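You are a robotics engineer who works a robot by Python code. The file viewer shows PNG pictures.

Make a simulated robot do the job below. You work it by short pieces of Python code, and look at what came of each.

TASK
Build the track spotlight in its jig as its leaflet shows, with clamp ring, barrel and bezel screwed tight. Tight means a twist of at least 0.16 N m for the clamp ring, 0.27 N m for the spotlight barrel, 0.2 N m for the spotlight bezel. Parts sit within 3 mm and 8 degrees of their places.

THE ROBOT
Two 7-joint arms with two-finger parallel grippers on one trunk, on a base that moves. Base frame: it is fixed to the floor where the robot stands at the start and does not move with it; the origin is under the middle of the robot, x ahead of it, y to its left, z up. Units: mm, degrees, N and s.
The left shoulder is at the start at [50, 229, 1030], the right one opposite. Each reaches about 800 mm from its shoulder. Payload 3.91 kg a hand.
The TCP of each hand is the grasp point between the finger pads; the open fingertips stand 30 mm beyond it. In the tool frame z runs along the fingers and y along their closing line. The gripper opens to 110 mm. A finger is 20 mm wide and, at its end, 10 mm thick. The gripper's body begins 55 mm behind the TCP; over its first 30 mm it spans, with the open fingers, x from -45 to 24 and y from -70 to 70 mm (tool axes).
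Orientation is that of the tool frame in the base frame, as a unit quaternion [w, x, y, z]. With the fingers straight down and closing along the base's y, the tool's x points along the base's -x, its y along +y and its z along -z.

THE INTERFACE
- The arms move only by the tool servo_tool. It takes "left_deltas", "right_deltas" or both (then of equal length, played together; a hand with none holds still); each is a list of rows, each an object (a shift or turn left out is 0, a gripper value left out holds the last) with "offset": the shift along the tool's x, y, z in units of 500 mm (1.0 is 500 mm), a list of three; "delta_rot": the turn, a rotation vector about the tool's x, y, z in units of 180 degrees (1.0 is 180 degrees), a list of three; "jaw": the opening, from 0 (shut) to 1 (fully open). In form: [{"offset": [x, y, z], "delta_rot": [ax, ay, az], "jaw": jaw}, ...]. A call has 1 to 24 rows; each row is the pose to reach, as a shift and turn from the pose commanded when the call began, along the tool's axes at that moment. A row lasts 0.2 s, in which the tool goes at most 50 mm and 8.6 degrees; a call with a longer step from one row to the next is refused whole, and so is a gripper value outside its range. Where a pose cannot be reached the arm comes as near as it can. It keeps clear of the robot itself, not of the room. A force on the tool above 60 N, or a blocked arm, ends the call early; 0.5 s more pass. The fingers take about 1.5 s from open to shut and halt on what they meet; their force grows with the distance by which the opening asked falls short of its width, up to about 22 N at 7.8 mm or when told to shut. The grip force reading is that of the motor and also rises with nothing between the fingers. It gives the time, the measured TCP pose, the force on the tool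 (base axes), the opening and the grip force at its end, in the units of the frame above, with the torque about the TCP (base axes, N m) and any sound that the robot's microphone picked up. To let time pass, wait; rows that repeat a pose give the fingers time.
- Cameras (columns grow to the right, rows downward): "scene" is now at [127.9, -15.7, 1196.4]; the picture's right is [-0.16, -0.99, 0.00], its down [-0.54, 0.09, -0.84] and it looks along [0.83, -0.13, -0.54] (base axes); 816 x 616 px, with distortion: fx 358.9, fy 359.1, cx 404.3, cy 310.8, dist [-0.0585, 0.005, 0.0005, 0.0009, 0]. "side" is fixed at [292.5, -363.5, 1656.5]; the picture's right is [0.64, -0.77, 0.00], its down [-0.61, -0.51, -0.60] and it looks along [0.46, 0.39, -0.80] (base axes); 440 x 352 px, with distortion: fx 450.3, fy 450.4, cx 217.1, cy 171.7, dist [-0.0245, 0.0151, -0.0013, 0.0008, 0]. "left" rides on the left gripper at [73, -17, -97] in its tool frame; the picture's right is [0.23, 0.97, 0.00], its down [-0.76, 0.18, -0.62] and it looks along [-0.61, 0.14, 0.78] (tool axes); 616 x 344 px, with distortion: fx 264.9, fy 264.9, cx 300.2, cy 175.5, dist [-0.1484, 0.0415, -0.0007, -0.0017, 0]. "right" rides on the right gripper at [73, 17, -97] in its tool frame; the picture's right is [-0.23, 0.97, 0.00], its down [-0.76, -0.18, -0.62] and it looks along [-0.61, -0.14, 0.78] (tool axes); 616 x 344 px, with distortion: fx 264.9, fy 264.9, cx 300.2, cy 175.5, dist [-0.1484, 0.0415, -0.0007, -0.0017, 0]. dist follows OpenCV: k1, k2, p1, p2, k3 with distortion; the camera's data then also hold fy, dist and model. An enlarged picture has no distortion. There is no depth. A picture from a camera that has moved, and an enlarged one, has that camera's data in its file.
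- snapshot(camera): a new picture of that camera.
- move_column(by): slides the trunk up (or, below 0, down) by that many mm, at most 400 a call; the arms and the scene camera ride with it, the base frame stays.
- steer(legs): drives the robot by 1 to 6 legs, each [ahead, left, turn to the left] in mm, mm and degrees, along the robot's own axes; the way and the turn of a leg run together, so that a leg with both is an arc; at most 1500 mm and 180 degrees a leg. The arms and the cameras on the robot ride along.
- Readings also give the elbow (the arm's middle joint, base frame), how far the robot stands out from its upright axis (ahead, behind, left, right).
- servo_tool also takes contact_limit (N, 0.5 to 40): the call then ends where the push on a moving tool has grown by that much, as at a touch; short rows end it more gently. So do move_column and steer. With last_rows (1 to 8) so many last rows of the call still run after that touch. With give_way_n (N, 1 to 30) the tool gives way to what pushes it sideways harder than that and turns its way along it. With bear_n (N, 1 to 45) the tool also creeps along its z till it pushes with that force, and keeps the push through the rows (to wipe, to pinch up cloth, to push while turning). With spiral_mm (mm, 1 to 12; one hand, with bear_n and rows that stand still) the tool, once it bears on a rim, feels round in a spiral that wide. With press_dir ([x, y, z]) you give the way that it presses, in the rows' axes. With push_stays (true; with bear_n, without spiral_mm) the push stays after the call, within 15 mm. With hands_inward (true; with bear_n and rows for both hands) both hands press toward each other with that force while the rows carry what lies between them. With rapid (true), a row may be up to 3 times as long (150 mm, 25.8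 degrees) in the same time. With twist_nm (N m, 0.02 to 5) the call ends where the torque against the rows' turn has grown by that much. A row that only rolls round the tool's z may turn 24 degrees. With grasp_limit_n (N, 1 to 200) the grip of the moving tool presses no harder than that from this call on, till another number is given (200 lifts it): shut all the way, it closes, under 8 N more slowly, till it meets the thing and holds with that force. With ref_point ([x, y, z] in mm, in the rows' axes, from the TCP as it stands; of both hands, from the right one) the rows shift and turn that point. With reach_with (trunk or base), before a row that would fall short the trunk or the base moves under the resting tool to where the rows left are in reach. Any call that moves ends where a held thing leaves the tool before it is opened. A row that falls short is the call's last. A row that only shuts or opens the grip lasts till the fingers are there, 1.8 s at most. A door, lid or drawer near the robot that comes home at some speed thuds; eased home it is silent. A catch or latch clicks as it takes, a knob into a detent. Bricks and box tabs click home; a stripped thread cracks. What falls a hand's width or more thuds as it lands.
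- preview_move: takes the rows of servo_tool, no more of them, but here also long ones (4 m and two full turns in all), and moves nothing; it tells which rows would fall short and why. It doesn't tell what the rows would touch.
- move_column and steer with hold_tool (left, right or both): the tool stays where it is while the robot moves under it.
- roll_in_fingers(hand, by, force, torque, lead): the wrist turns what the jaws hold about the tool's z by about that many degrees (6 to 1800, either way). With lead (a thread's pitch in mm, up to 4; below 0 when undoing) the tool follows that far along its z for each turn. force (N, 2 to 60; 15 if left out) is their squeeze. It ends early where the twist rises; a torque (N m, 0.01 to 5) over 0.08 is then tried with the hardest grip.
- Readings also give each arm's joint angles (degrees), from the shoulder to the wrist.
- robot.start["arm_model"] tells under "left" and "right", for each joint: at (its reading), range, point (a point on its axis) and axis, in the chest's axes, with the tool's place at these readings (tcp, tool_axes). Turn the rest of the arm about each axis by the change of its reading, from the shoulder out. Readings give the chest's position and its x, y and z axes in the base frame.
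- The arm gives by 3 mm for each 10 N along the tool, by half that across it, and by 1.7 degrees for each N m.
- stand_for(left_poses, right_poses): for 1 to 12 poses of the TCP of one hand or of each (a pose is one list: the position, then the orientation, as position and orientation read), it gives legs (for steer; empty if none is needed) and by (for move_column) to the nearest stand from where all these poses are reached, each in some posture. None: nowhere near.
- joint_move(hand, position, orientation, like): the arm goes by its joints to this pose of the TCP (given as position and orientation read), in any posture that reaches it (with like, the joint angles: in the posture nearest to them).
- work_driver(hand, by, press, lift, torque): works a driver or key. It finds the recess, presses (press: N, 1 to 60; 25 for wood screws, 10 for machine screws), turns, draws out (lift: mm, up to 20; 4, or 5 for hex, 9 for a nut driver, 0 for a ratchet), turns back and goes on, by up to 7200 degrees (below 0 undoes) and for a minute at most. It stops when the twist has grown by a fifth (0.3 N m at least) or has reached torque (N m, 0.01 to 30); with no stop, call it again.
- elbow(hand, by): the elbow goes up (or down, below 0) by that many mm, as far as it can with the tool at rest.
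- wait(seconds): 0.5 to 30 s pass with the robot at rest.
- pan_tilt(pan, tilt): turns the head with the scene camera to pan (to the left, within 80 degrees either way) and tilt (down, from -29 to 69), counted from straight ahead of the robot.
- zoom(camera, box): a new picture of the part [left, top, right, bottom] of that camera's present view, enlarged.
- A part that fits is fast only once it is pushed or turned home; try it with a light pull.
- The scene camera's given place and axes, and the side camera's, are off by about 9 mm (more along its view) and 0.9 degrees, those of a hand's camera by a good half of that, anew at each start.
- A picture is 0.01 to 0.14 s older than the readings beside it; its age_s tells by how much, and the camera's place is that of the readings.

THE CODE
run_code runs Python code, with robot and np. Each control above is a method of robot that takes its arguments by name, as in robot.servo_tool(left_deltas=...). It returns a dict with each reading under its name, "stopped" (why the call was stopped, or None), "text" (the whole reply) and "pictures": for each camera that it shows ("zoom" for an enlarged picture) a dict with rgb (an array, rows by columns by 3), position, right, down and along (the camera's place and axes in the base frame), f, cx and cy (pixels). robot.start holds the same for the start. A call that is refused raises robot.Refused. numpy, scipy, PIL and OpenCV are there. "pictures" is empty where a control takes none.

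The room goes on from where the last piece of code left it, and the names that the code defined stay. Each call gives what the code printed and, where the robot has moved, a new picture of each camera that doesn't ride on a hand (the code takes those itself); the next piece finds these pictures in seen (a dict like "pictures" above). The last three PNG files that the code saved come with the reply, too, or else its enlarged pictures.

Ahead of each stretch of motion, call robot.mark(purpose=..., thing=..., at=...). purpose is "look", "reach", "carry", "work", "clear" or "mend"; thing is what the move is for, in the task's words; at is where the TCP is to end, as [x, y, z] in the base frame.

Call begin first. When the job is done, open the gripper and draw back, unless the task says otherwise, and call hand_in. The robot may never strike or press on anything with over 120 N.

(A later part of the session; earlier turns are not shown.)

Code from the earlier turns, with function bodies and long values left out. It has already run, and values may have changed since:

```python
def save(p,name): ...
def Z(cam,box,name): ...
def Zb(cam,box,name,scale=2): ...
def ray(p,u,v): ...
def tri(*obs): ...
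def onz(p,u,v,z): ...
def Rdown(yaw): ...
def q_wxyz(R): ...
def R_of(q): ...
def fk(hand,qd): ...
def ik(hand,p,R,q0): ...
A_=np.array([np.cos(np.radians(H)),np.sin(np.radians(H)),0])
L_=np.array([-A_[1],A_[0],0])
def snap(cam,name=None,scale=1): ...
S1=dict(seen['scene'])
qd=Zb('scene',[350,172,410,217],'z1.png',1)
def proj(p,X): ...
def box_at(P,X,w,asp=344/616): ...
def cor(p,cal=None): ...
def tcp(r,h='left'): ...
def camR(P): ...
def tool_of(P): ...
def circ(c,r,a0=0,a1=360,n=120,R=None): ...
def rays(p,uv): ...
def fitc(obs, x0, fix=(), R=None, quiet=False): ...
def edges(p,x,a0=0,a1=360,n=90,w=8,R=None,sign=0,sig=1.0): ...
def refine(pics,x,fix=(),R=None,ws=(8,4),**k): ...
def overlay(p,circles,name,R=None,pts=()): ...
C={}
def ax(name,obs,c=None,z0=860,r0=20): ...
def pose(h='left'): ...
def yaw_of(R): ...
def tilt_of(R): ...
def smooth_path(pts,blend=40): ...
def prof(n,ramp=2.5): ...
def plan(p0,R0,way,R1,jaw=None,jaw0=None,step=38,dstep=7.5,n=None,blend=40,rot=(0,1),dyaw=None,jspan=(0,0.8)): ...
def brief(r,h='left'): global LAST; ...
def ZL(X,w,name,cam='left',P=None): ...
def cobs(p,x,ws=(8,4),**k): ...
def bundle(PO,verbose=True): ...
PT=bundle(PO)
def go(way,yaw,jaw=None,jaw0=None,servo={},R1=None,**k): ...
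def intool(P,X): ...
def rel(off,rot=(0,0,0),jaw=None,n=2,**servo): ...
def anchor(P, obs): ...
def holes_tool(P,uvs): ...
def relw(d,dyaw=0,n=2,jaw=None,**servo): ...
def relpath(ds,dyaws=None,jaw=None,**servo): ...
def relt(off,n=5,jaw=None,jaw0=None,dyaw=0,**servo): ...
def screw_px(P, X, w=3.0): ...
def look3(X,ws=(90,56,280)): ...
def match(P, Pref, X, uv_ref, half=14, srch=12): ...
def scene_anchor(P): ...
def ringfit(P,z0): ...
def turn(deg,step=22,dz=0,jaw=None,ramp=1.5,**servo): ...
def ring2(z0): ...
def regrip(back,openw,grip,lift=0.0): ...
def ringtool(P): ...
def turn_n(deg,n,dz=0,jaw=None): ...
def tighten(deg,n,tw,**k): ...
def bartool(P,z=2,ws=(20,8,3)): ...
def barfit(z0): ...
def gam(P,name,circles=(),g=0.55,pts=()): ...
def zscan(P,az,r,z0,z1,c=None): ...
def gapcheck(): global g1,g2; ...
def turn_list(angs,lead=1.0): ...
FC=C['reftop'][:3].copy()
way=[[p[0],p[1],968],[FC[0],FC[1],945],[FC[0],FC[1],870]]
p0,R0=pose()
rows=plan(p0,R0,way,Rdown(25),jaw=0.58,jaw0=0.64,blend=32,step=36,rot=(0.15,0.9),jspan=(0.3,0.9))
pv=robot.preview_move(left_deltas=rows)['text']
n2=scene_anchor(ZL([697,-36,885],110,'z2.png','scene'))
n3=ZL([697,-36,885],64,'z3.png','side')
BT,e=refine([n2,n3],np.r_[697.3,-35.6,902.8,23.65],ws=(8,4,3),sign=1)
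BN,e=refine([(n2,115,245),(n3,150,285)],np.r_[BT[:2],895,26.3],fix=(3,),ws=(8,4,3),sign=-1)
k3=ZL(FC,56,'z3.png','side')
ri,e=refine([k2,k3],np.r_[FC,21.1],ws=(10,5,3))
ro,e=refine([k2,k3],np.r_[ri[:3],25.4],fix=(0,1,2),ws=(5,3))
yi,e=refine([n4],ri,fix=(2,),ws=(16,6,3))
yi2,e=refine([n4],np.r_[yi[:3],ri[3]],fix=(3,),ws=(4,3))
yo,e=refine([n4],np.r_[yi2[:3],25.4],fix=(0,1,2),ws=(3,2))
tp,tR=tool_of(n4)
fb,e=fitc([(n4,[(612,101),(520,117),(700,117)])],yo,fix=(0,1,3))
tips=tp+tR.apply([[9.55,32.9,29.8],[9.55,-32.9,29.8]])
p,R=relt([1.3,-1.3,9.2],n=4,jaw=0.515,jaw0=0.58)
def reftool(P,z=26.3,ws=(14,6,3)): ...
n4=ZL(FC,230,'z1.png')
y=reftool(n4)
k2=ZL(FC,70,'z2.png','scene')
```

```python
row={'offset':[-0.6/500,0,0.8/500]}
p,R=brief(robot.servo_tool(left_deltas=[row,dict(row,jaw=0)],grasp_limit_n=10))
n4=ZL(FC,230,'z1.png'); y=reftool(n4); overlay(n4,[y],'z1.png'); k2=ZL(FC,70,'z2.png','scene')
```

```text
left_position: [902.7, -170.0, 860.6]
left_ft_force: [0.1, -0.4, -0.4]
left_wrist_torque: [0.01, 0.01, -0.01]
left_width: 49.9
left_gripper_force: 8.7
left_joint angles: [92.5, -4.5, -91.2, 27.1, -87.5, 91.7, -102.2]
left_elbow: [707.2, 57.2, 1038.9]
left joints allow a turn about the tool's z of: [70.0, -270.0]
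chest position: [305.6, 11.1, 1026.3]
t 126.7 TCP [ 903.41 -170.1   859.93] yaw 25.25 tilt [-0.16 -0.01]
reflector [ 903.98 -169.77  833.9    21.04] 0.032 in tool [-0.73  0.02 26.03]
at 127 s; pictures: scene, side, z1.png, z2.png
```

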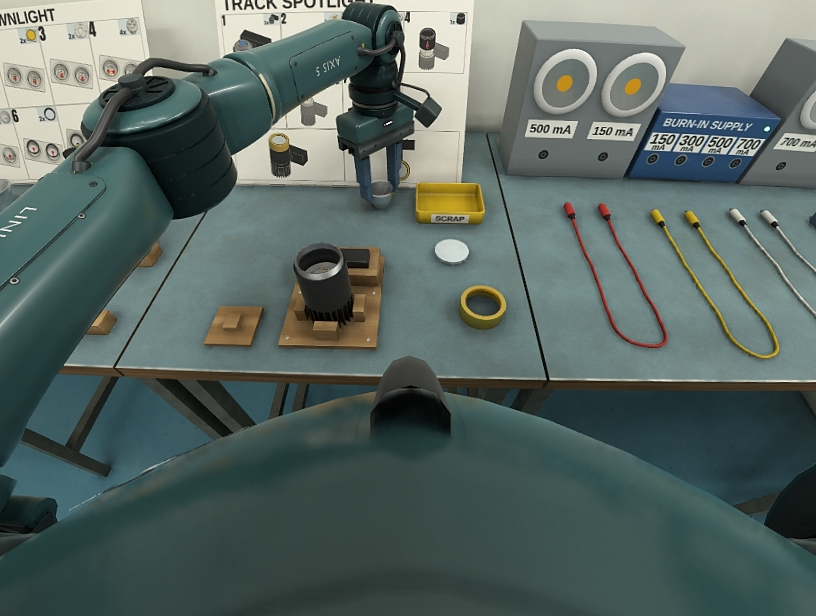

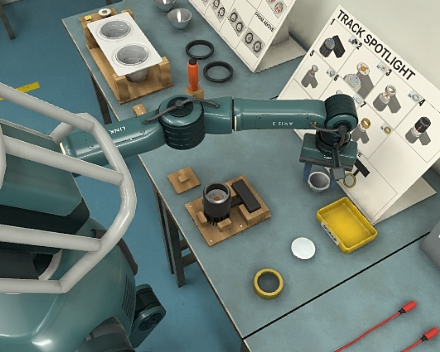

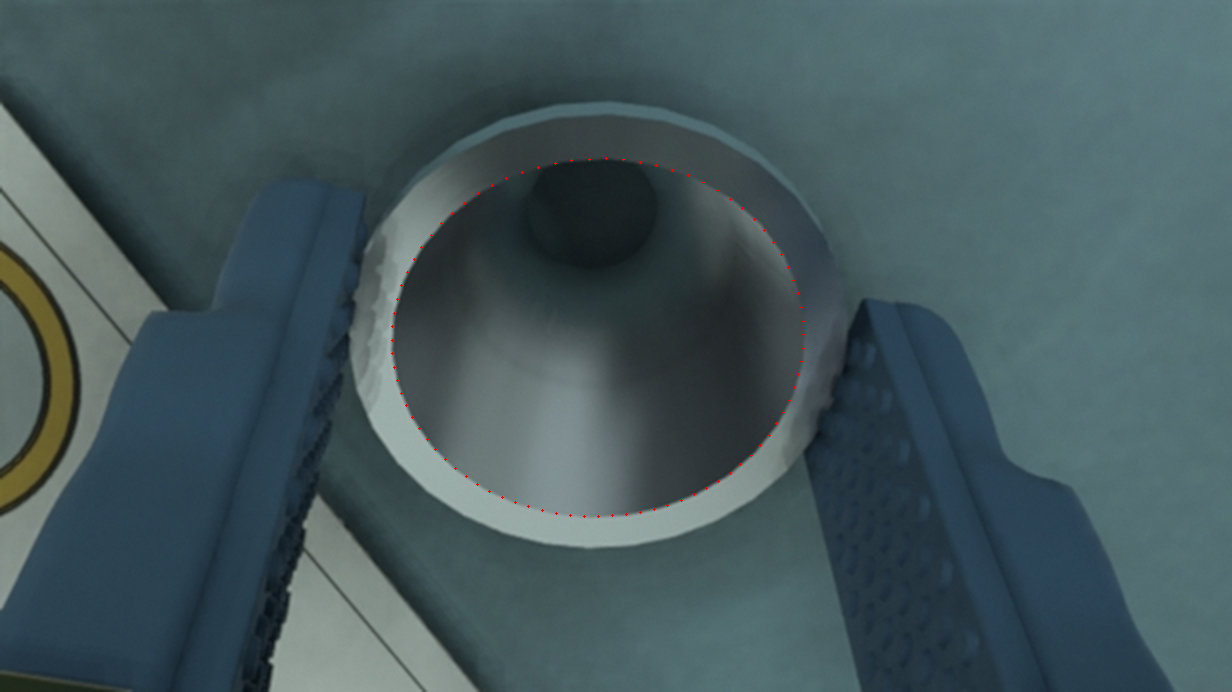

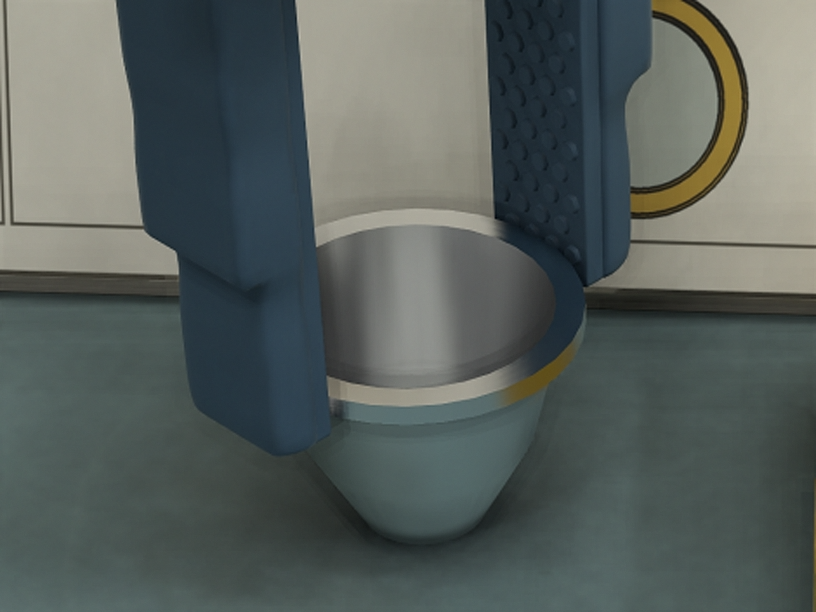

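```python
HC=np.array([697.65,-35.7,868.76])
robot.mark(purpose='carry',thing='reflector',at=[697.1,-36.1,933])
p,R=go([[p[0],p[1],985],[697.1,-36.1,990],[697.1,-36.1,943]],30,blend=55,step=30)
n2,n3,n4=look3([697.6,-35.7,905],(100,60,280)); n2a=scene_anchor(n2)
y=reftool(n4,26,(6,3))
ri,e=refine([n2a,n3],np.r_[697.6,-35.7,p[2]-26,21.07],fix=(3,),ws=(14,6,3)); print('reflector fixed cams',ri,e)
BN,e=refine([(n2a,150,245),(n3,150,285)],np.r_[HC[:2],895.6,26.3],fix=(3,),ws=(8,4,3),sign=-1); print('neck foot',BN,e)
overlay(n2a,[ri,BN],'z2.png'); overlay(n3,[ri,BN],'z3.png'); overlay(n4,[y],'z1.png'); print(proj(cor(n4),[PT[k] for k in ('s1','s2','s3','s4')]))
```

```text
left_position: [696.6, -37.4, 942.8]
left_ft_force: [-0.4, 0.0, 0.0]
left_wrist_torque: [0.03, 0.03, 0.01]
left_width: 49.9
left_gripper_force: 8.5
left_joint angles: [102.1, 33.5, -84.3, 112.2, -75.8, 97.7, -48.9]
left_elbow: [734.7, 257.1, 1090.9]
left joints allow a turn about the tool's z of: [120.0, -250.0]
chest position: [304.8, 10.4, 1029.7]
t 130.3 TCP [697.57 -36.53 943.06] yaw 30.02 tilt [-0.02  0.2 ]
reflector [698.02 -36.17 917.37  21.04] 0.036 in tool [-0.53  0.01 25.69]
reflector fixed cams [697.85 -36.61 917.38  21.07] 0.085
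neck foot [697.69 -35.72 895.47  26.3 ] 0.064
[[ 856.29  245.32]
 [ 320.69  -52.54]
 [ 693.91 -260.46]
 [ 553.12  369.87]]
at 130 s; pictures: scene, side, z2.png, z3.png, z1.png
```

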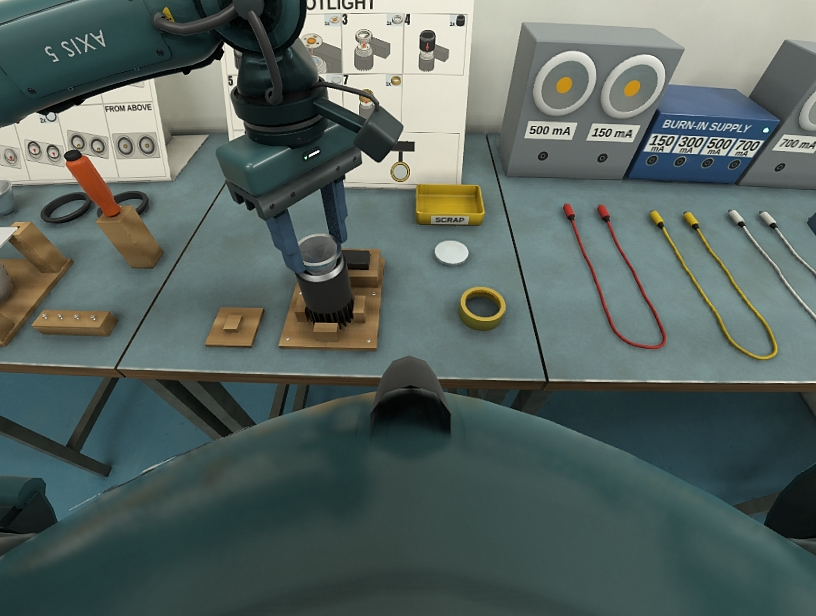

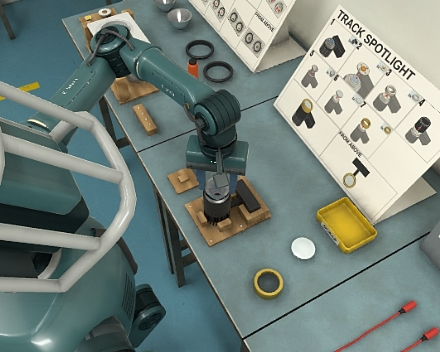

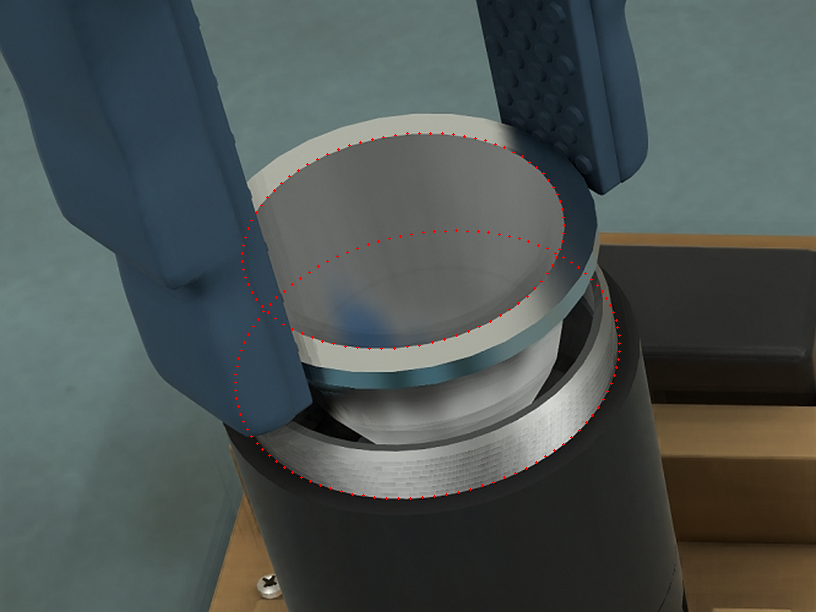

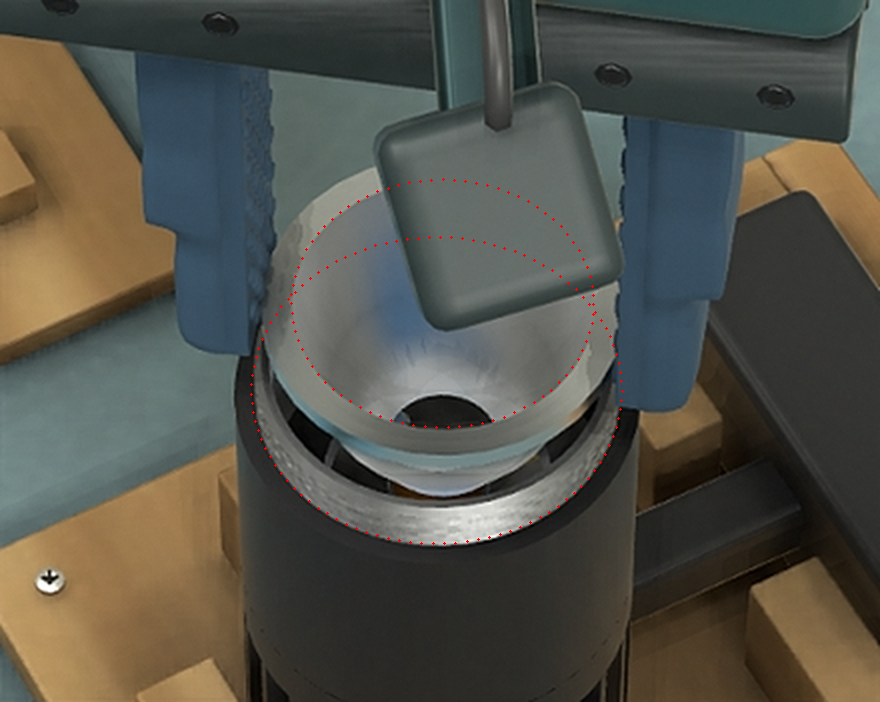

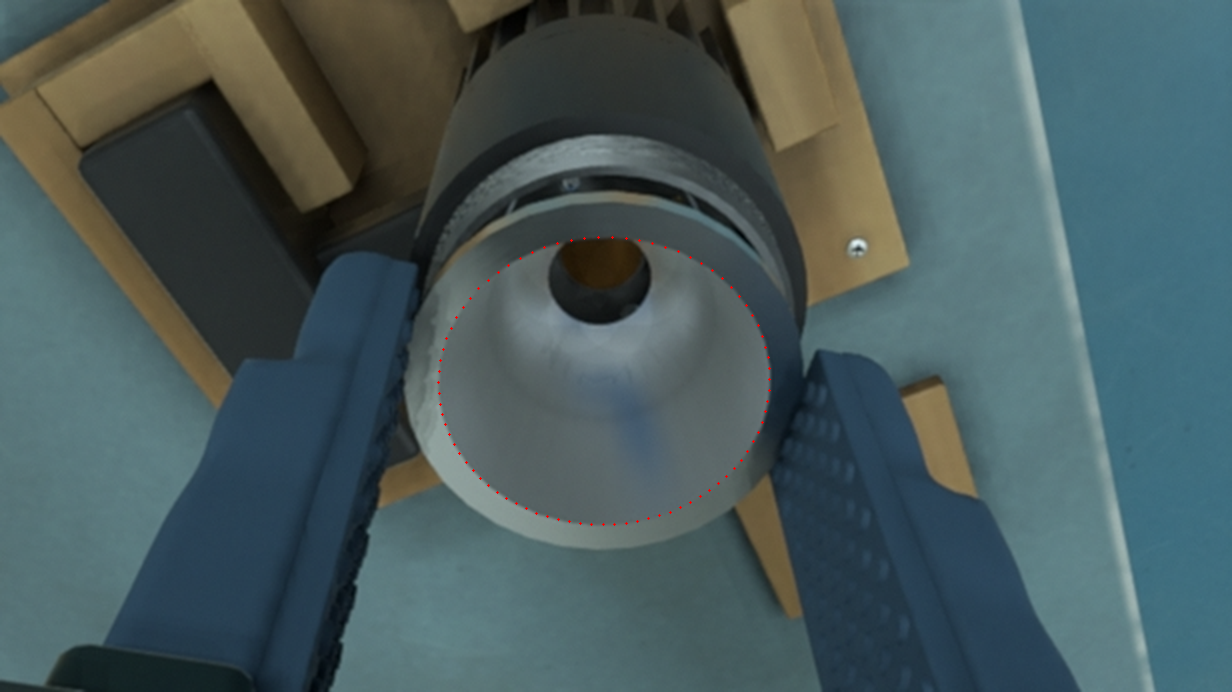

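```python
c=np.array([-0.15,0.85,0])
p,R=relpath([c*.6+[0,0,-1],c+[0,0,-3]]+[c+[0,0,-z] for z in (5.5,7.5,9,10,10.6)],contact_limit=4)
n2,n3,n4=look3([697.6,-35.7,900],(110,60,280)); n2a=scene_anchor(n2)
y=reftool(n4,26,(6,3))
ri,e=refine([n2a,n3],np.r_[697.6,-35.7,p[2]-26,21.07],fix=(3,),ws=(14,6,3)); print('reflector fixed cams',ri,e)
BN,e=refine([(n2a,150,245),(n3,150,285)],np.r_[HC[:2],895.6,26.3],fix=(3,),ws=(8,4,3),sign=-1); print('neck foot',BN,e)
overlay(n2a,[ri,BN],'z2.png'); overlay(n3,[ri,BN],'z3.png'); overlay(n4,[y],'z1.png')
```

```text
left_position: [695.0, -35.8, 932.7]
left_ft_force: [1.0, -0.1, 1.5]
left_wrist_torque: [-0.05, 0.01, 0.06]
left_width: 49.9
left_gripper_force: 7.9
left_joint angles: [101.2, 34.2, -84.8, 113.4, -77.1, 96.8, -48.6]
left_elbow: [733.6, 257.4, 1080.2]
left joints allow a turn about the tool's z of: [120.0, -250.0]
chest position: [304.7, 10.3, 1029.8]
t 132.1 TCP [695.92 -35.3  932.76] yaw 30.10 tilt [ 0.23 -0.07]
anchor [[0.04, -0.07, 0.04]]
reflector [696.51 -35.08 907.05  21.04] 0.035 in tool [-0.55 -0.02 25.72]
reflector fixed cams [697.24 -34.71 908.28  21.07] 0.122
neck foot [697.61 -35.77 895.61  26.3 ] 0.075
at 132 s; pictures: scene, side, z2.png, z3.png, z1.png
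```

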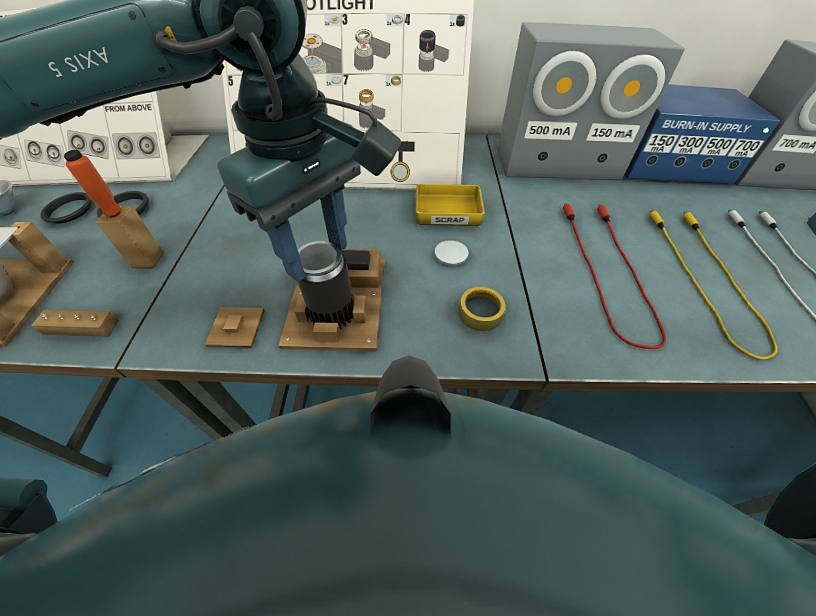

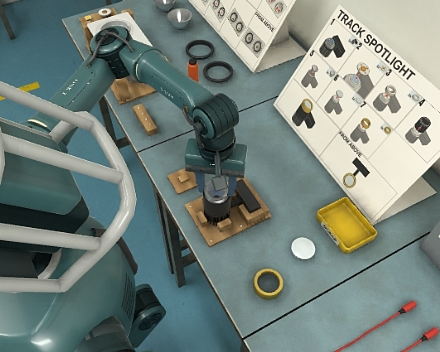

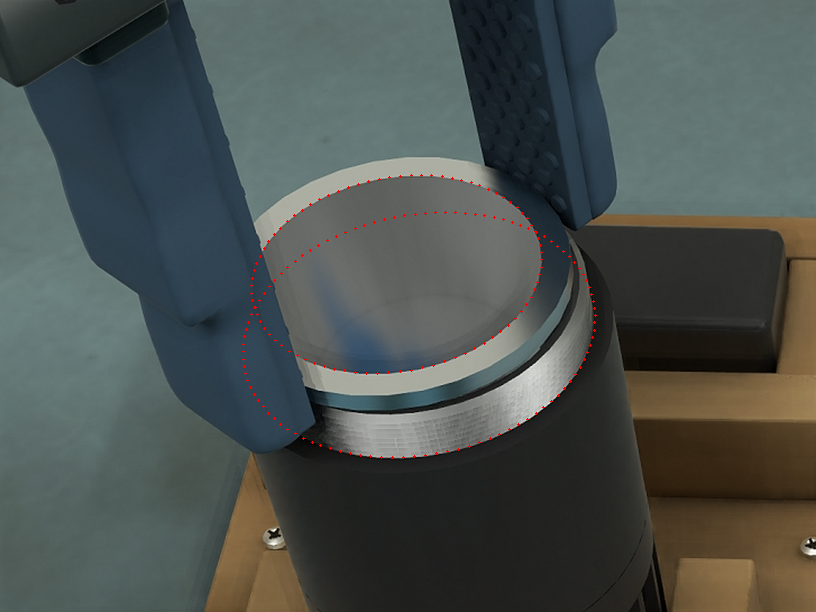

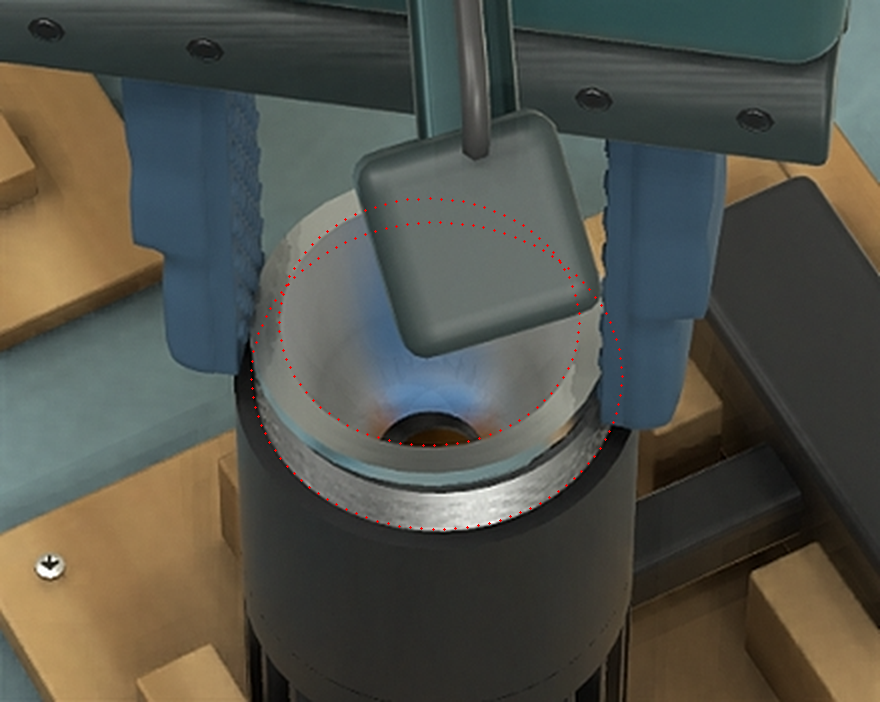

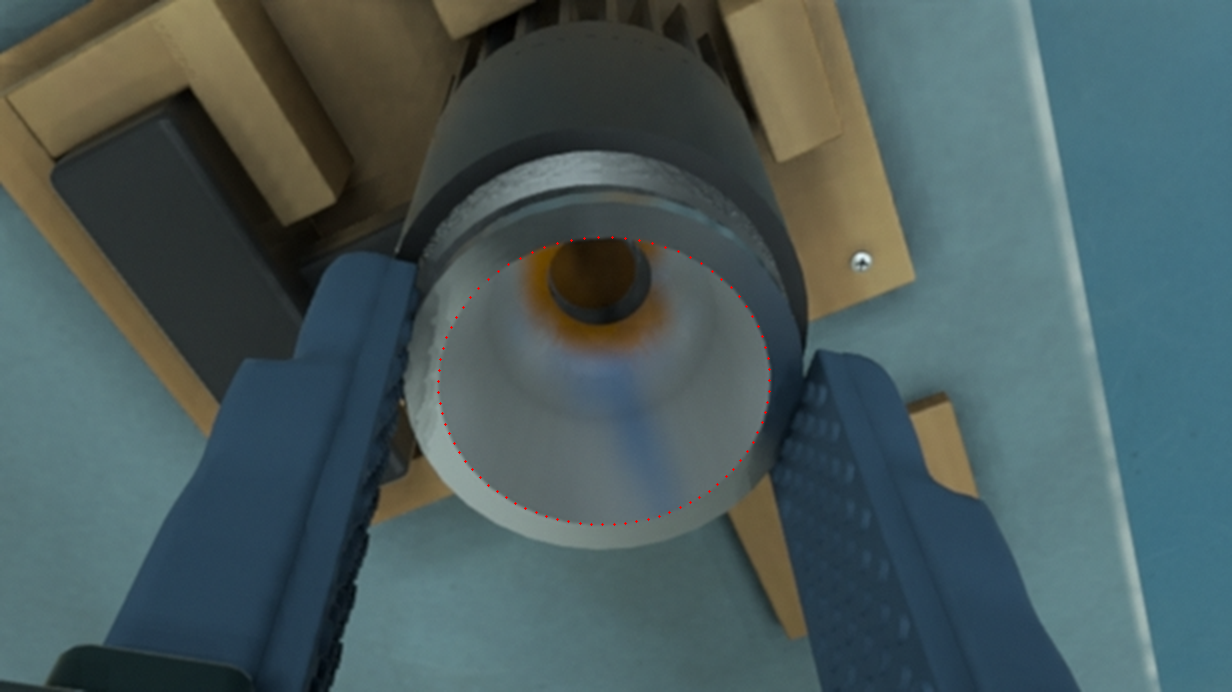

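```python
p,R=relpath([[0.35,-0.8,-0.1]])
n2,n3,n4=look3([697.6,-35.7,900],(110,60,280)); n2a=scene_anchor(n2)
def refcheck(z0):
    ri,e=refine([(n2a,130,400),(n3,110,290)],np.r_[697.6,-35.7,z0,21.07],fix=(3,),ws=(10,5,3)); print('reflector fixed cams',ri,e)
    print('  scene only',refine([(n2a,150,400)],ri,fix=(3,),ws=(4,3)))
    BN,e=refine([(n2a,150,245),(n3,150,285)],np.r_[HC[:2],895.6,26.3],fix=(3,),ws=(8,4,3),sign=-1); print('neck foot',BN,e)
    overlay(n2a,[ri,BN],'z2.png'); overlay(n3,[ri,BN],'z3.png'); return ri,BN
ri,BN=refcheck(907.5)
```

```text
left_position: [695.0, -35.8, 932.6]
left_ft_force: [0.7, 0.0, 1.5]
left_wrist_torque: [-0.03, 0.02, 0.04]
left_width: 49.9
left_gripper_force: 8.7
left_joint angles: [101.2, 34.2, -84.8, 113.4, -77.1, 96.8, -48.7]
left_elbow: [733.6, 257.4, 1080.2]
left joints allow a turn about the tool's z of: [120.0, -250.0]
chest position: [304.7, 10.4, 1029.8]
t 132.3 TCP [696.   -35.31 932.74] yaw 30.07 tilt [ 0.2  -0.06]
anchor [[0.05, -0.08, 0.04]]
reflector fixed cams [697.14 -34.72 908.26  21.07] 0.102
  scene only (array([696.8 , -34.55, 908.62,  21.07]), 0.023)
neck foot [697.61 -35.77 895.61  26.3 ] 0.081
at 132 s; pictures: scene, side, z1.png, z2.png, z3.png
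```

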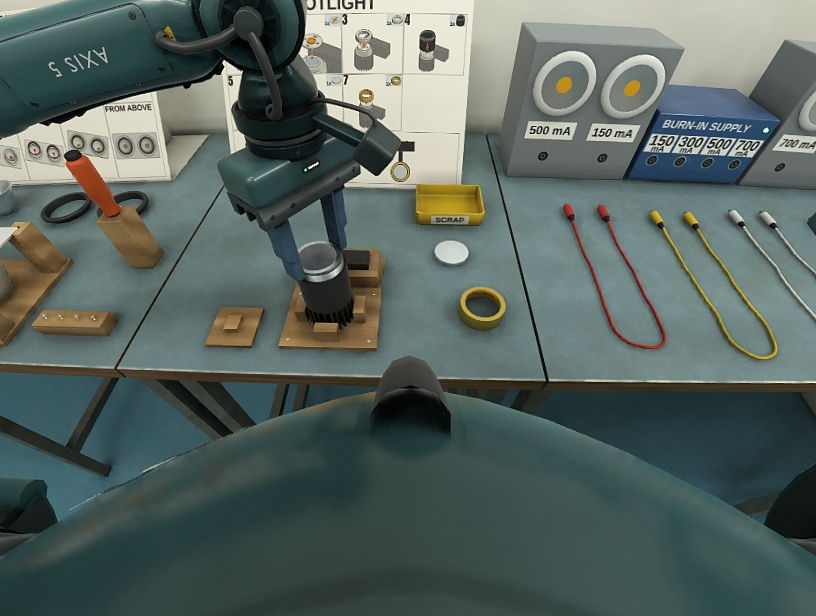

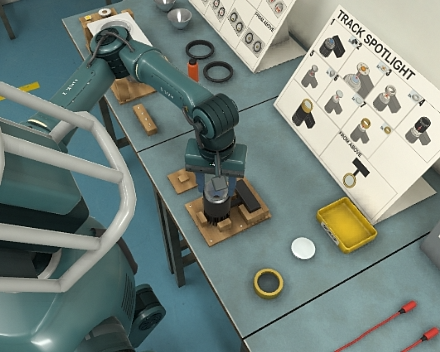

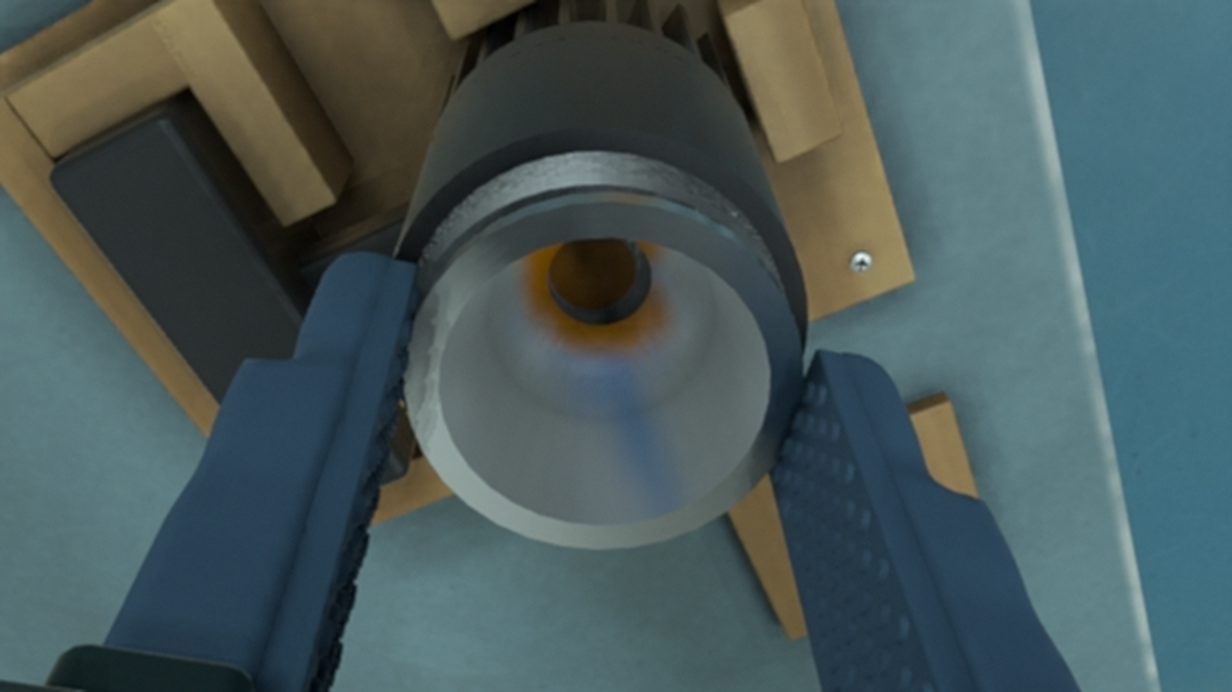

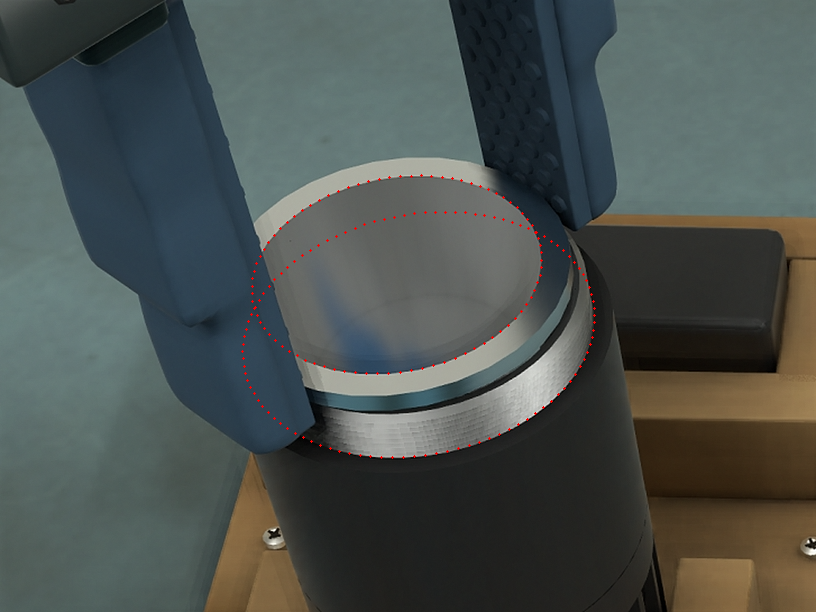

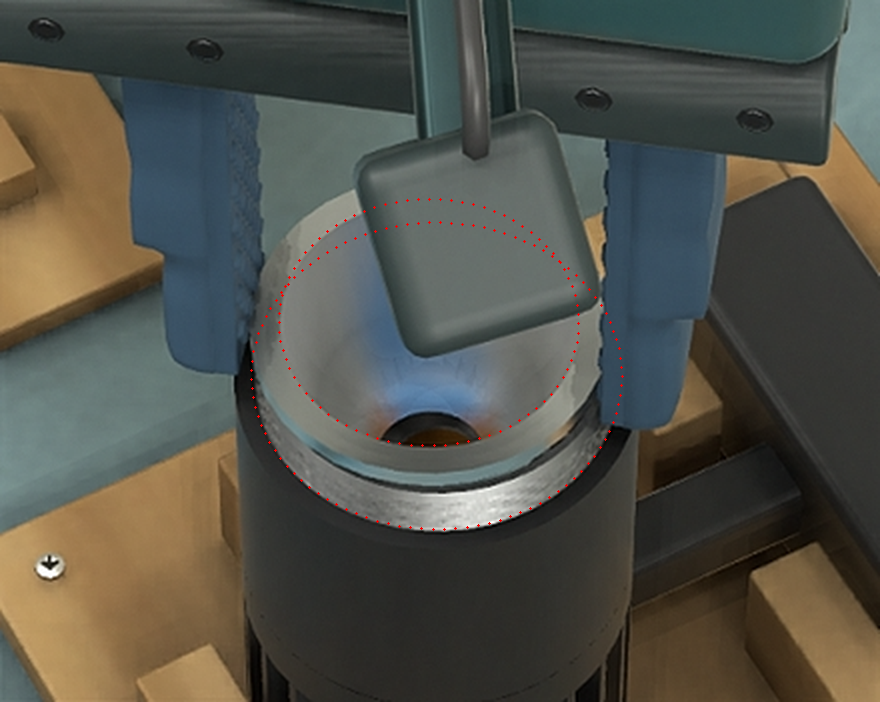

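```python
p,R=relpath([[0.2,-0.3,0.3]]*3)
n2,n3,n4=look3([697.6,-35.7,900],(110,60,280)); n2a=scene_anchor(n2)
ri,BN=refcheck(908)
```

```text
left_position: [695.4, -35.9, 932.7]
left_ft_force: [-0.9, 0.6, 2.4]
left_mean force: [-1.21, 0.88, 3.12]
left_wrist_torque: [-0.06, -0.02, 0.03]
left_width: 49.9
left_gripper_force: 8.4
left_joint angles: [101.1, 34.1, -84.8, 113.1, -77.0, 96.9, -48.9]
left_elbow: [733.6, 257.4, 1080.2]
left joints allow a turn about the tool's z of: [120.0, -250.0]
chest position: [304.5, 10.4, 1029.7]
t 133.0 TCP [697.82 -34.65 933.08] yaw 30.01 tilt [0.07 0.12]
anchor [[0.04, -0.02, 0.04]]
reflector fixed cams [697.55 -34.81 908.2   21.07] 0.105
  scene only (array([697.88, -34.71, 907.98,  21.07]), 0.026)
neck foot [697.66 -35.76 895.58  26.3 ] 0.082
at 133 s; pictures: scene, side, z1.png, z2.png, z3.png
```

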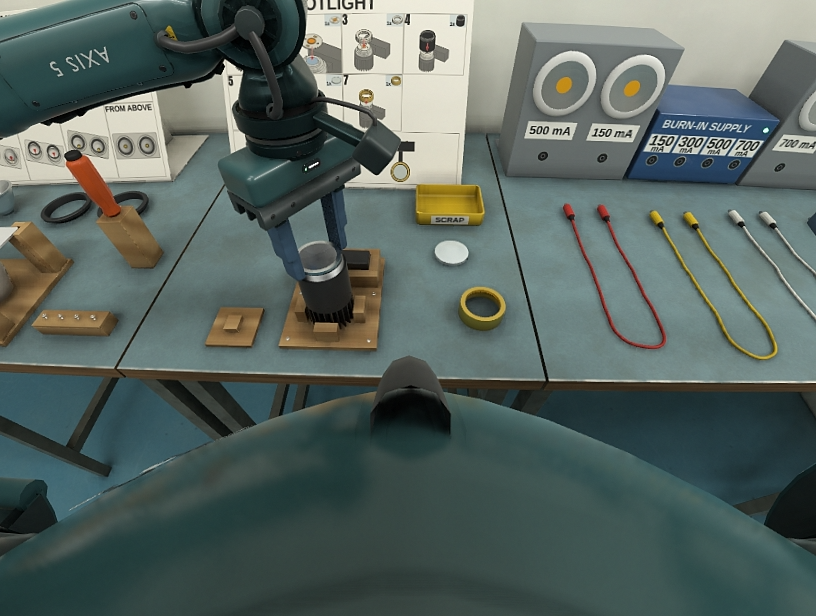

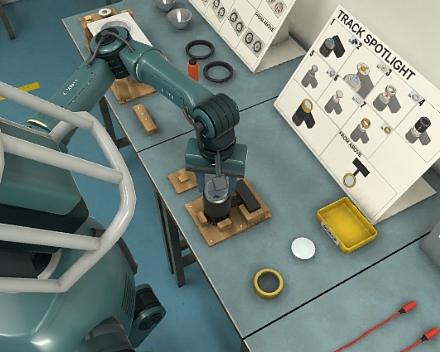

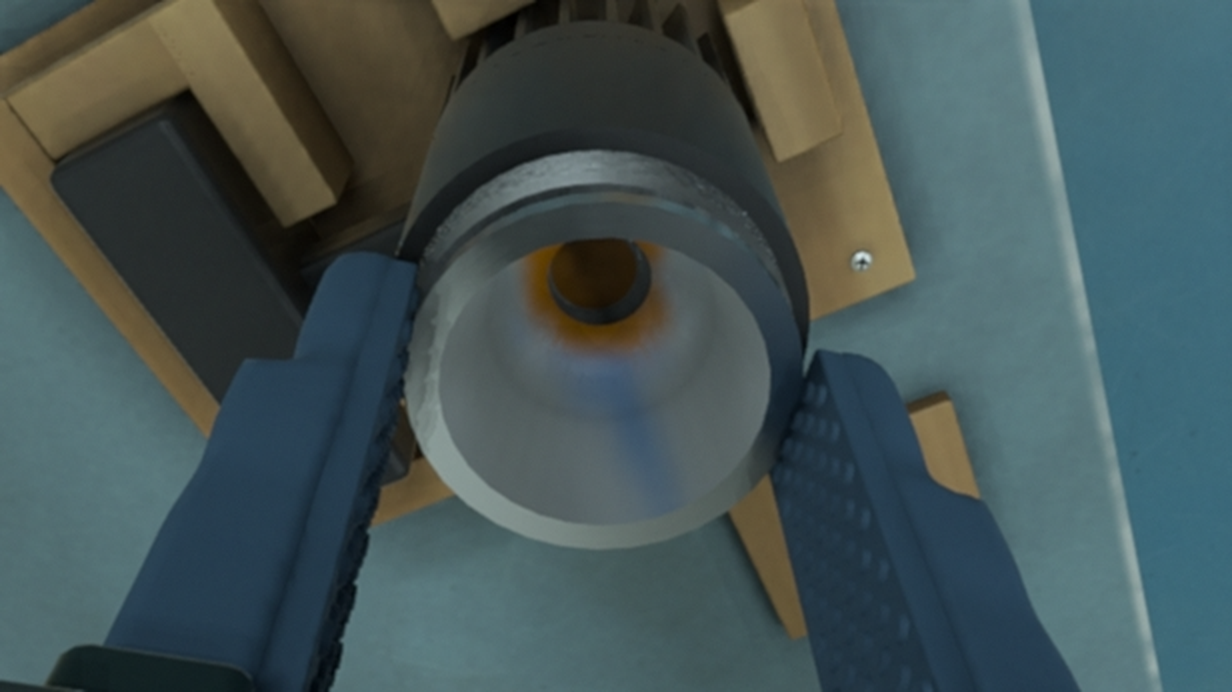

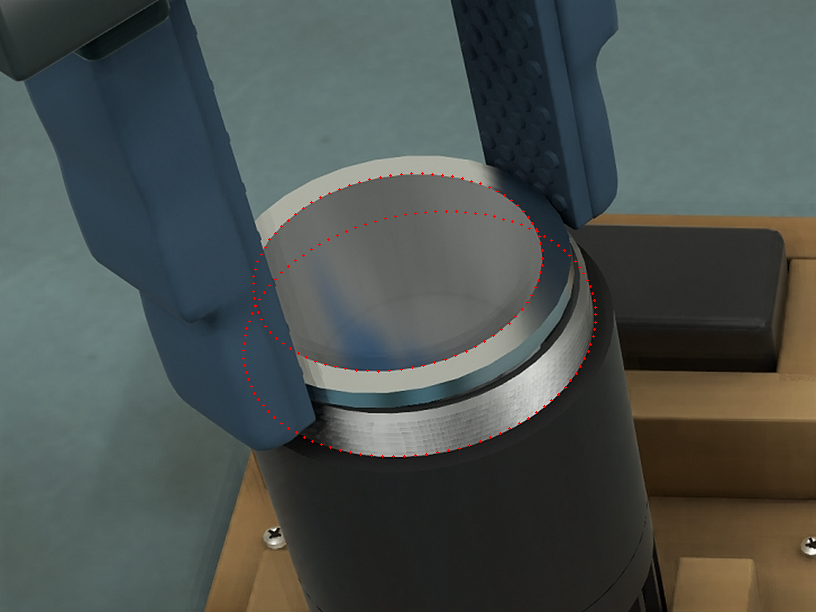

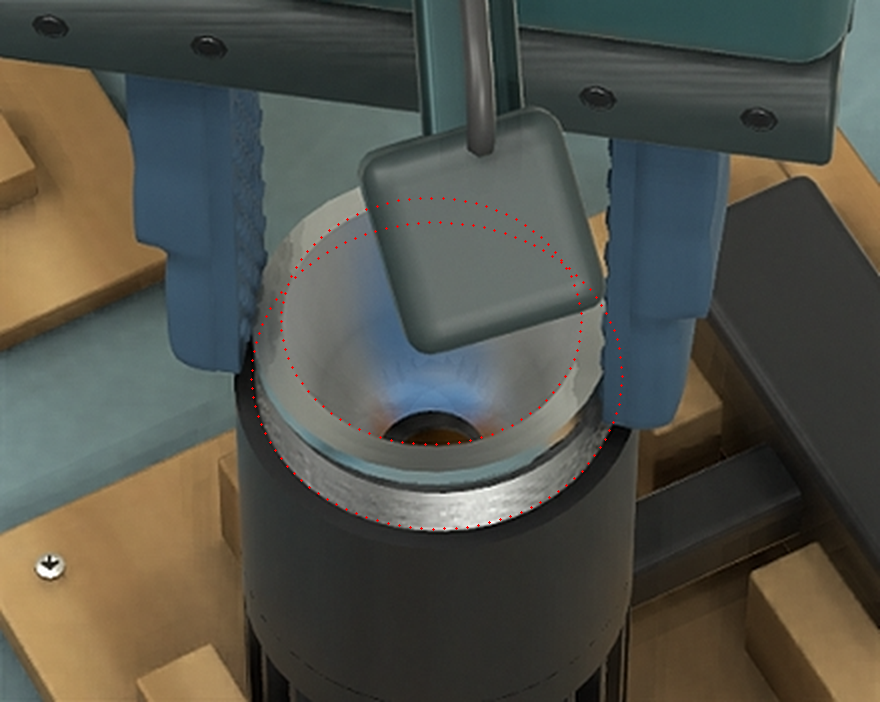

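```python
p,R=relpath([[0,0,1.3]]*3)
n2,n3,n4=look3([697.6,-35.7,900],(110,60,280)); n2a=scene_anchor(n2)
ri,BN=refcheck(908.3)
```

```text
left_position: [696.0, -35.6, 932.9]
left_ft_force: [-0.3, 1.2, 0.9]
left_mean force: [0.07, 0.2, 0.57]
left_wrist_torque: [-0.04, -0.01, 0.01]
left_width: 49.9
left_gripper_force: 8.1
left_joint angles: [101.2, 33.9, -84.8, 113.0, -77.0, 97.0, -48.7]
left_elbow: [734.2, 259.7, 1083.9]
left joints allow a turn about the tool's z of: [120.0, -250.0]
chest position: [304.7, 10.4, 1029.7]
t 133.7 TCP [696.98 -36.7  933.89] yaw 30.05 tilt [0.13 0.08]
anchor [[0.05, -0.02, 0.04]]
reflector fixed cams [697.09 -35.76 908.3   21.07] 0.117
  scene only (array([697.41, -35.65, 908.09,  21.07]), 0.029)
neck foot [697.63 -35.76 895.62  26.3 ] 0.088
at 134 s; pictures: scene, side, z1.png, z2.png, z3.png
```

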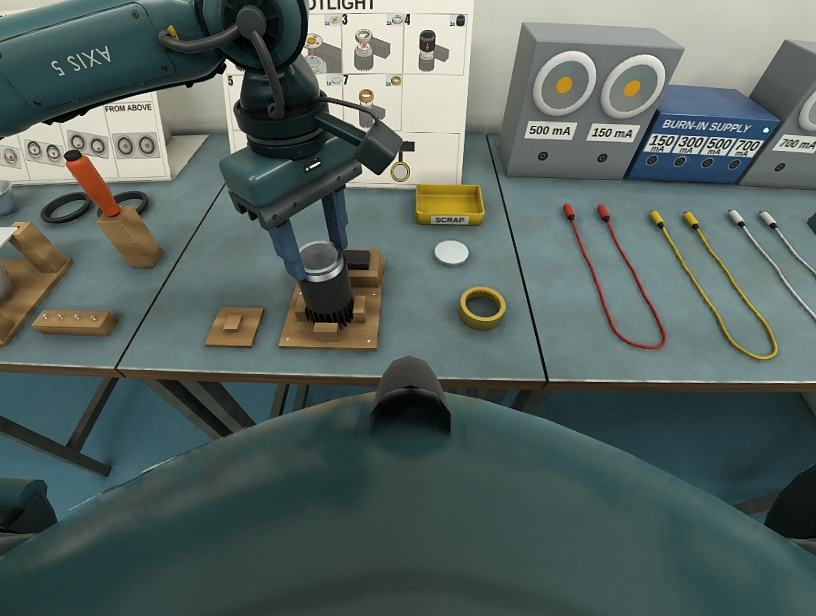

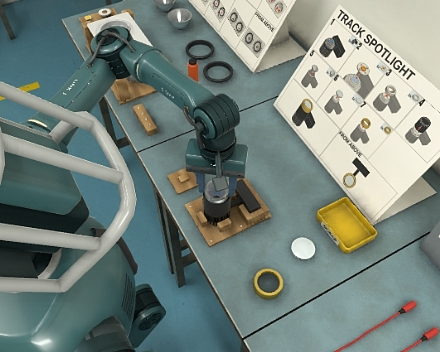

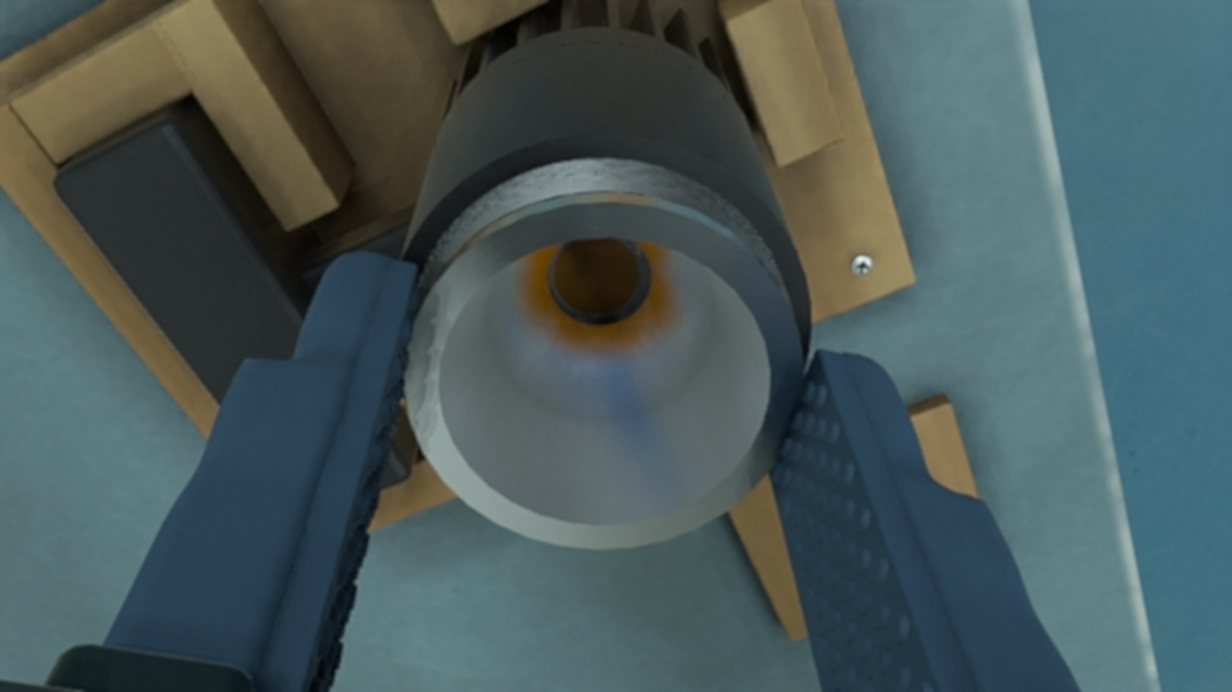

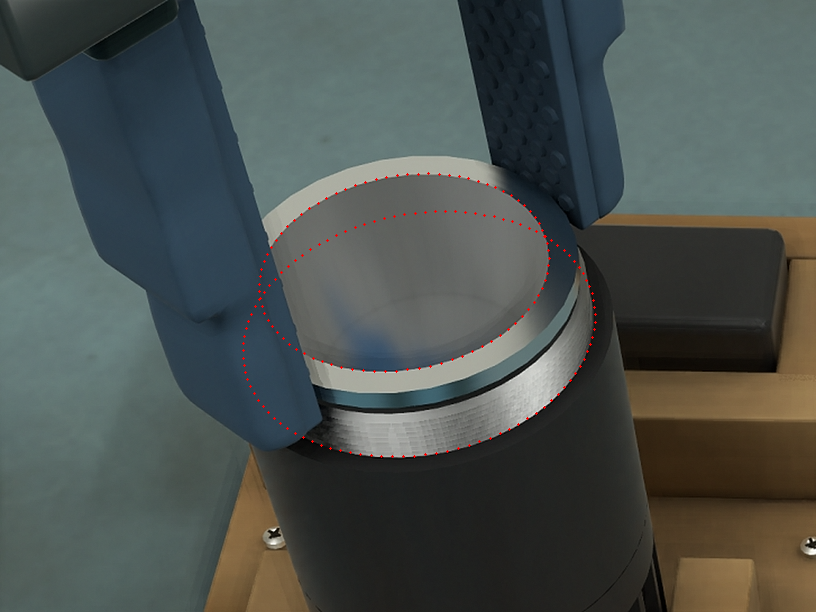

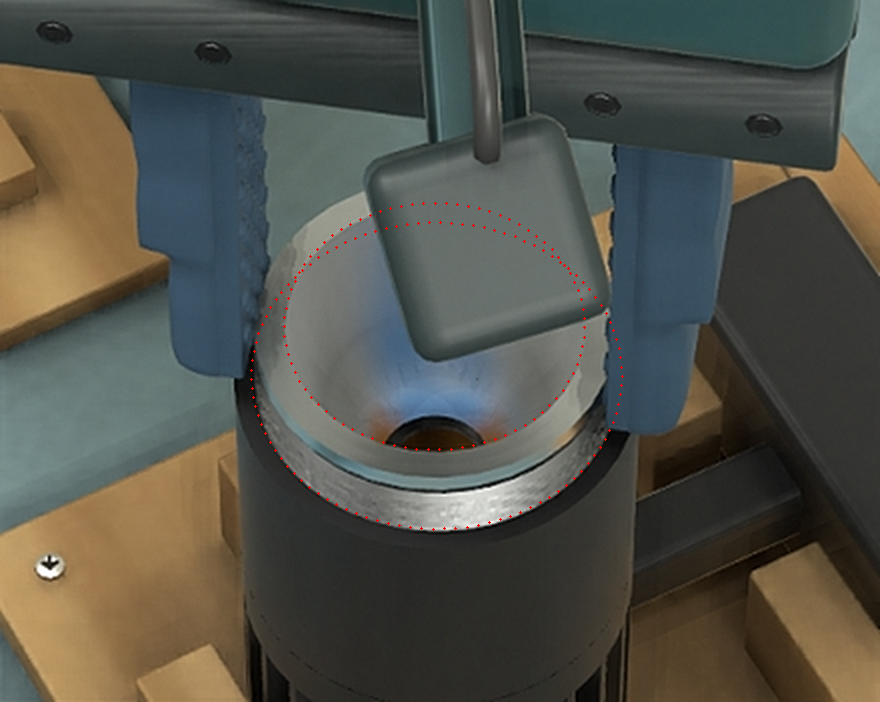

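```python
print('tray front',[np.array([onz(cor(S1),u,v,801)@a for a in (A_,L_)]) for u,v in ((417,225),(482,226))],'lens',C['lenstop'][:3]@A_,C['lenstop'][:3]@L_)
robot.mark(purpose='clear',thing='reflector',at=[697,-36,934])
p,R=relpath([[0,0,0]],jaw=[0.56])
LC=C['lenstop'][:3].copy()
robot.mark(purpose='reach',thing='lens',at=[750.7,-230.1,833])
p,R=go([[p[0],p[1],962],[722,-125,955],[LC[0],LC[1],900],[LC[0],LC[1],846]],15,jaw=0.58,jaw0=0.56,blend=40,step=34)
n2=scene_anchor(ZL([697.6,-35.7,895],110,'z2.png','scene')); n2a=n2; n3=ZL([697.6,-35.7,895],60,'z3.png','side'); n4=ZL(LC,230,'z1.png')
ri,e=refine([n2a,n3],np.r_[697.6,-35.7,906.5,21.07],fix=(3,),ws=(10,5,3)); print('reflector',ri,e)
BN,e=refine([(n2a,115,245),(n3,150,285)],np.r_[HC[:2],895.6,26.3],fix=(3,),ws=(8,4,3),sign=-1); print('neck foot',BN,e)
overlay(n2a,[ri,BN],'z2.png'); overlay(n3,[ri,BN],'z3.png')
```

```text
tray front [array([852.63, 107.85]), array([851.73,   1.6 ])] lens 783.112918465228 56.96236667315412
left_position: [696.4, -35.8, 932.9]
left_ft_force: [-1.0, -0.1, -0.1]
left_mean force: [0.11, -0.07, -0.14]
left_wrist_torque: [-0.01, 0.02, 0.01]
left_width: 61.9
left_gripper_force: 0.1
left_joint angles: [101.1, 33.8, -84.8, 113.0, -77.0, 97.0, -48.8]
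left_elbow: [734.2, 259.7, 1083.9]
left joints allow a turn about the tool's z of: [120.0, -250.0]
chest position: [304.7, 10.4, 1029.7]
t 134.3 TCP [697.3  -36.91 933.89] yaw 30.04 tilt [0.13 0.08]
left_position: [752.0, -229.0, 844.7]
left_ft_force: [-0.9, -1.4, -0.1]
left_wrist_torque: [0.02, -0.02, 0.0]
left_width: 63.9
left_gripper_force: 0.0
left_joint angles: [91.6, -2.0, -91.7, 63.4, -88.1, 89.3, -79.0]
left_elbow: [708.3, 66.7, 1037.9]
left joints allow a turn about the tool's z of: [90.0, -250.0]
chest position: [304.8, 10.4, 1029.7]
t 137.1 TCP [ 751.82 -230.75  845.69] yaw 14.68 tilt [0.3  0.07]
anchor [[-0.01, 0.03, -0.01]]
reflector [697.49 -35.73 906.04  21.07] 0.049
neck foot [697.79 -35.72 895.43  26.3 ] 0.064
at 137 s; pictures: scene, side, z1.png, z2.png, z3.png
```

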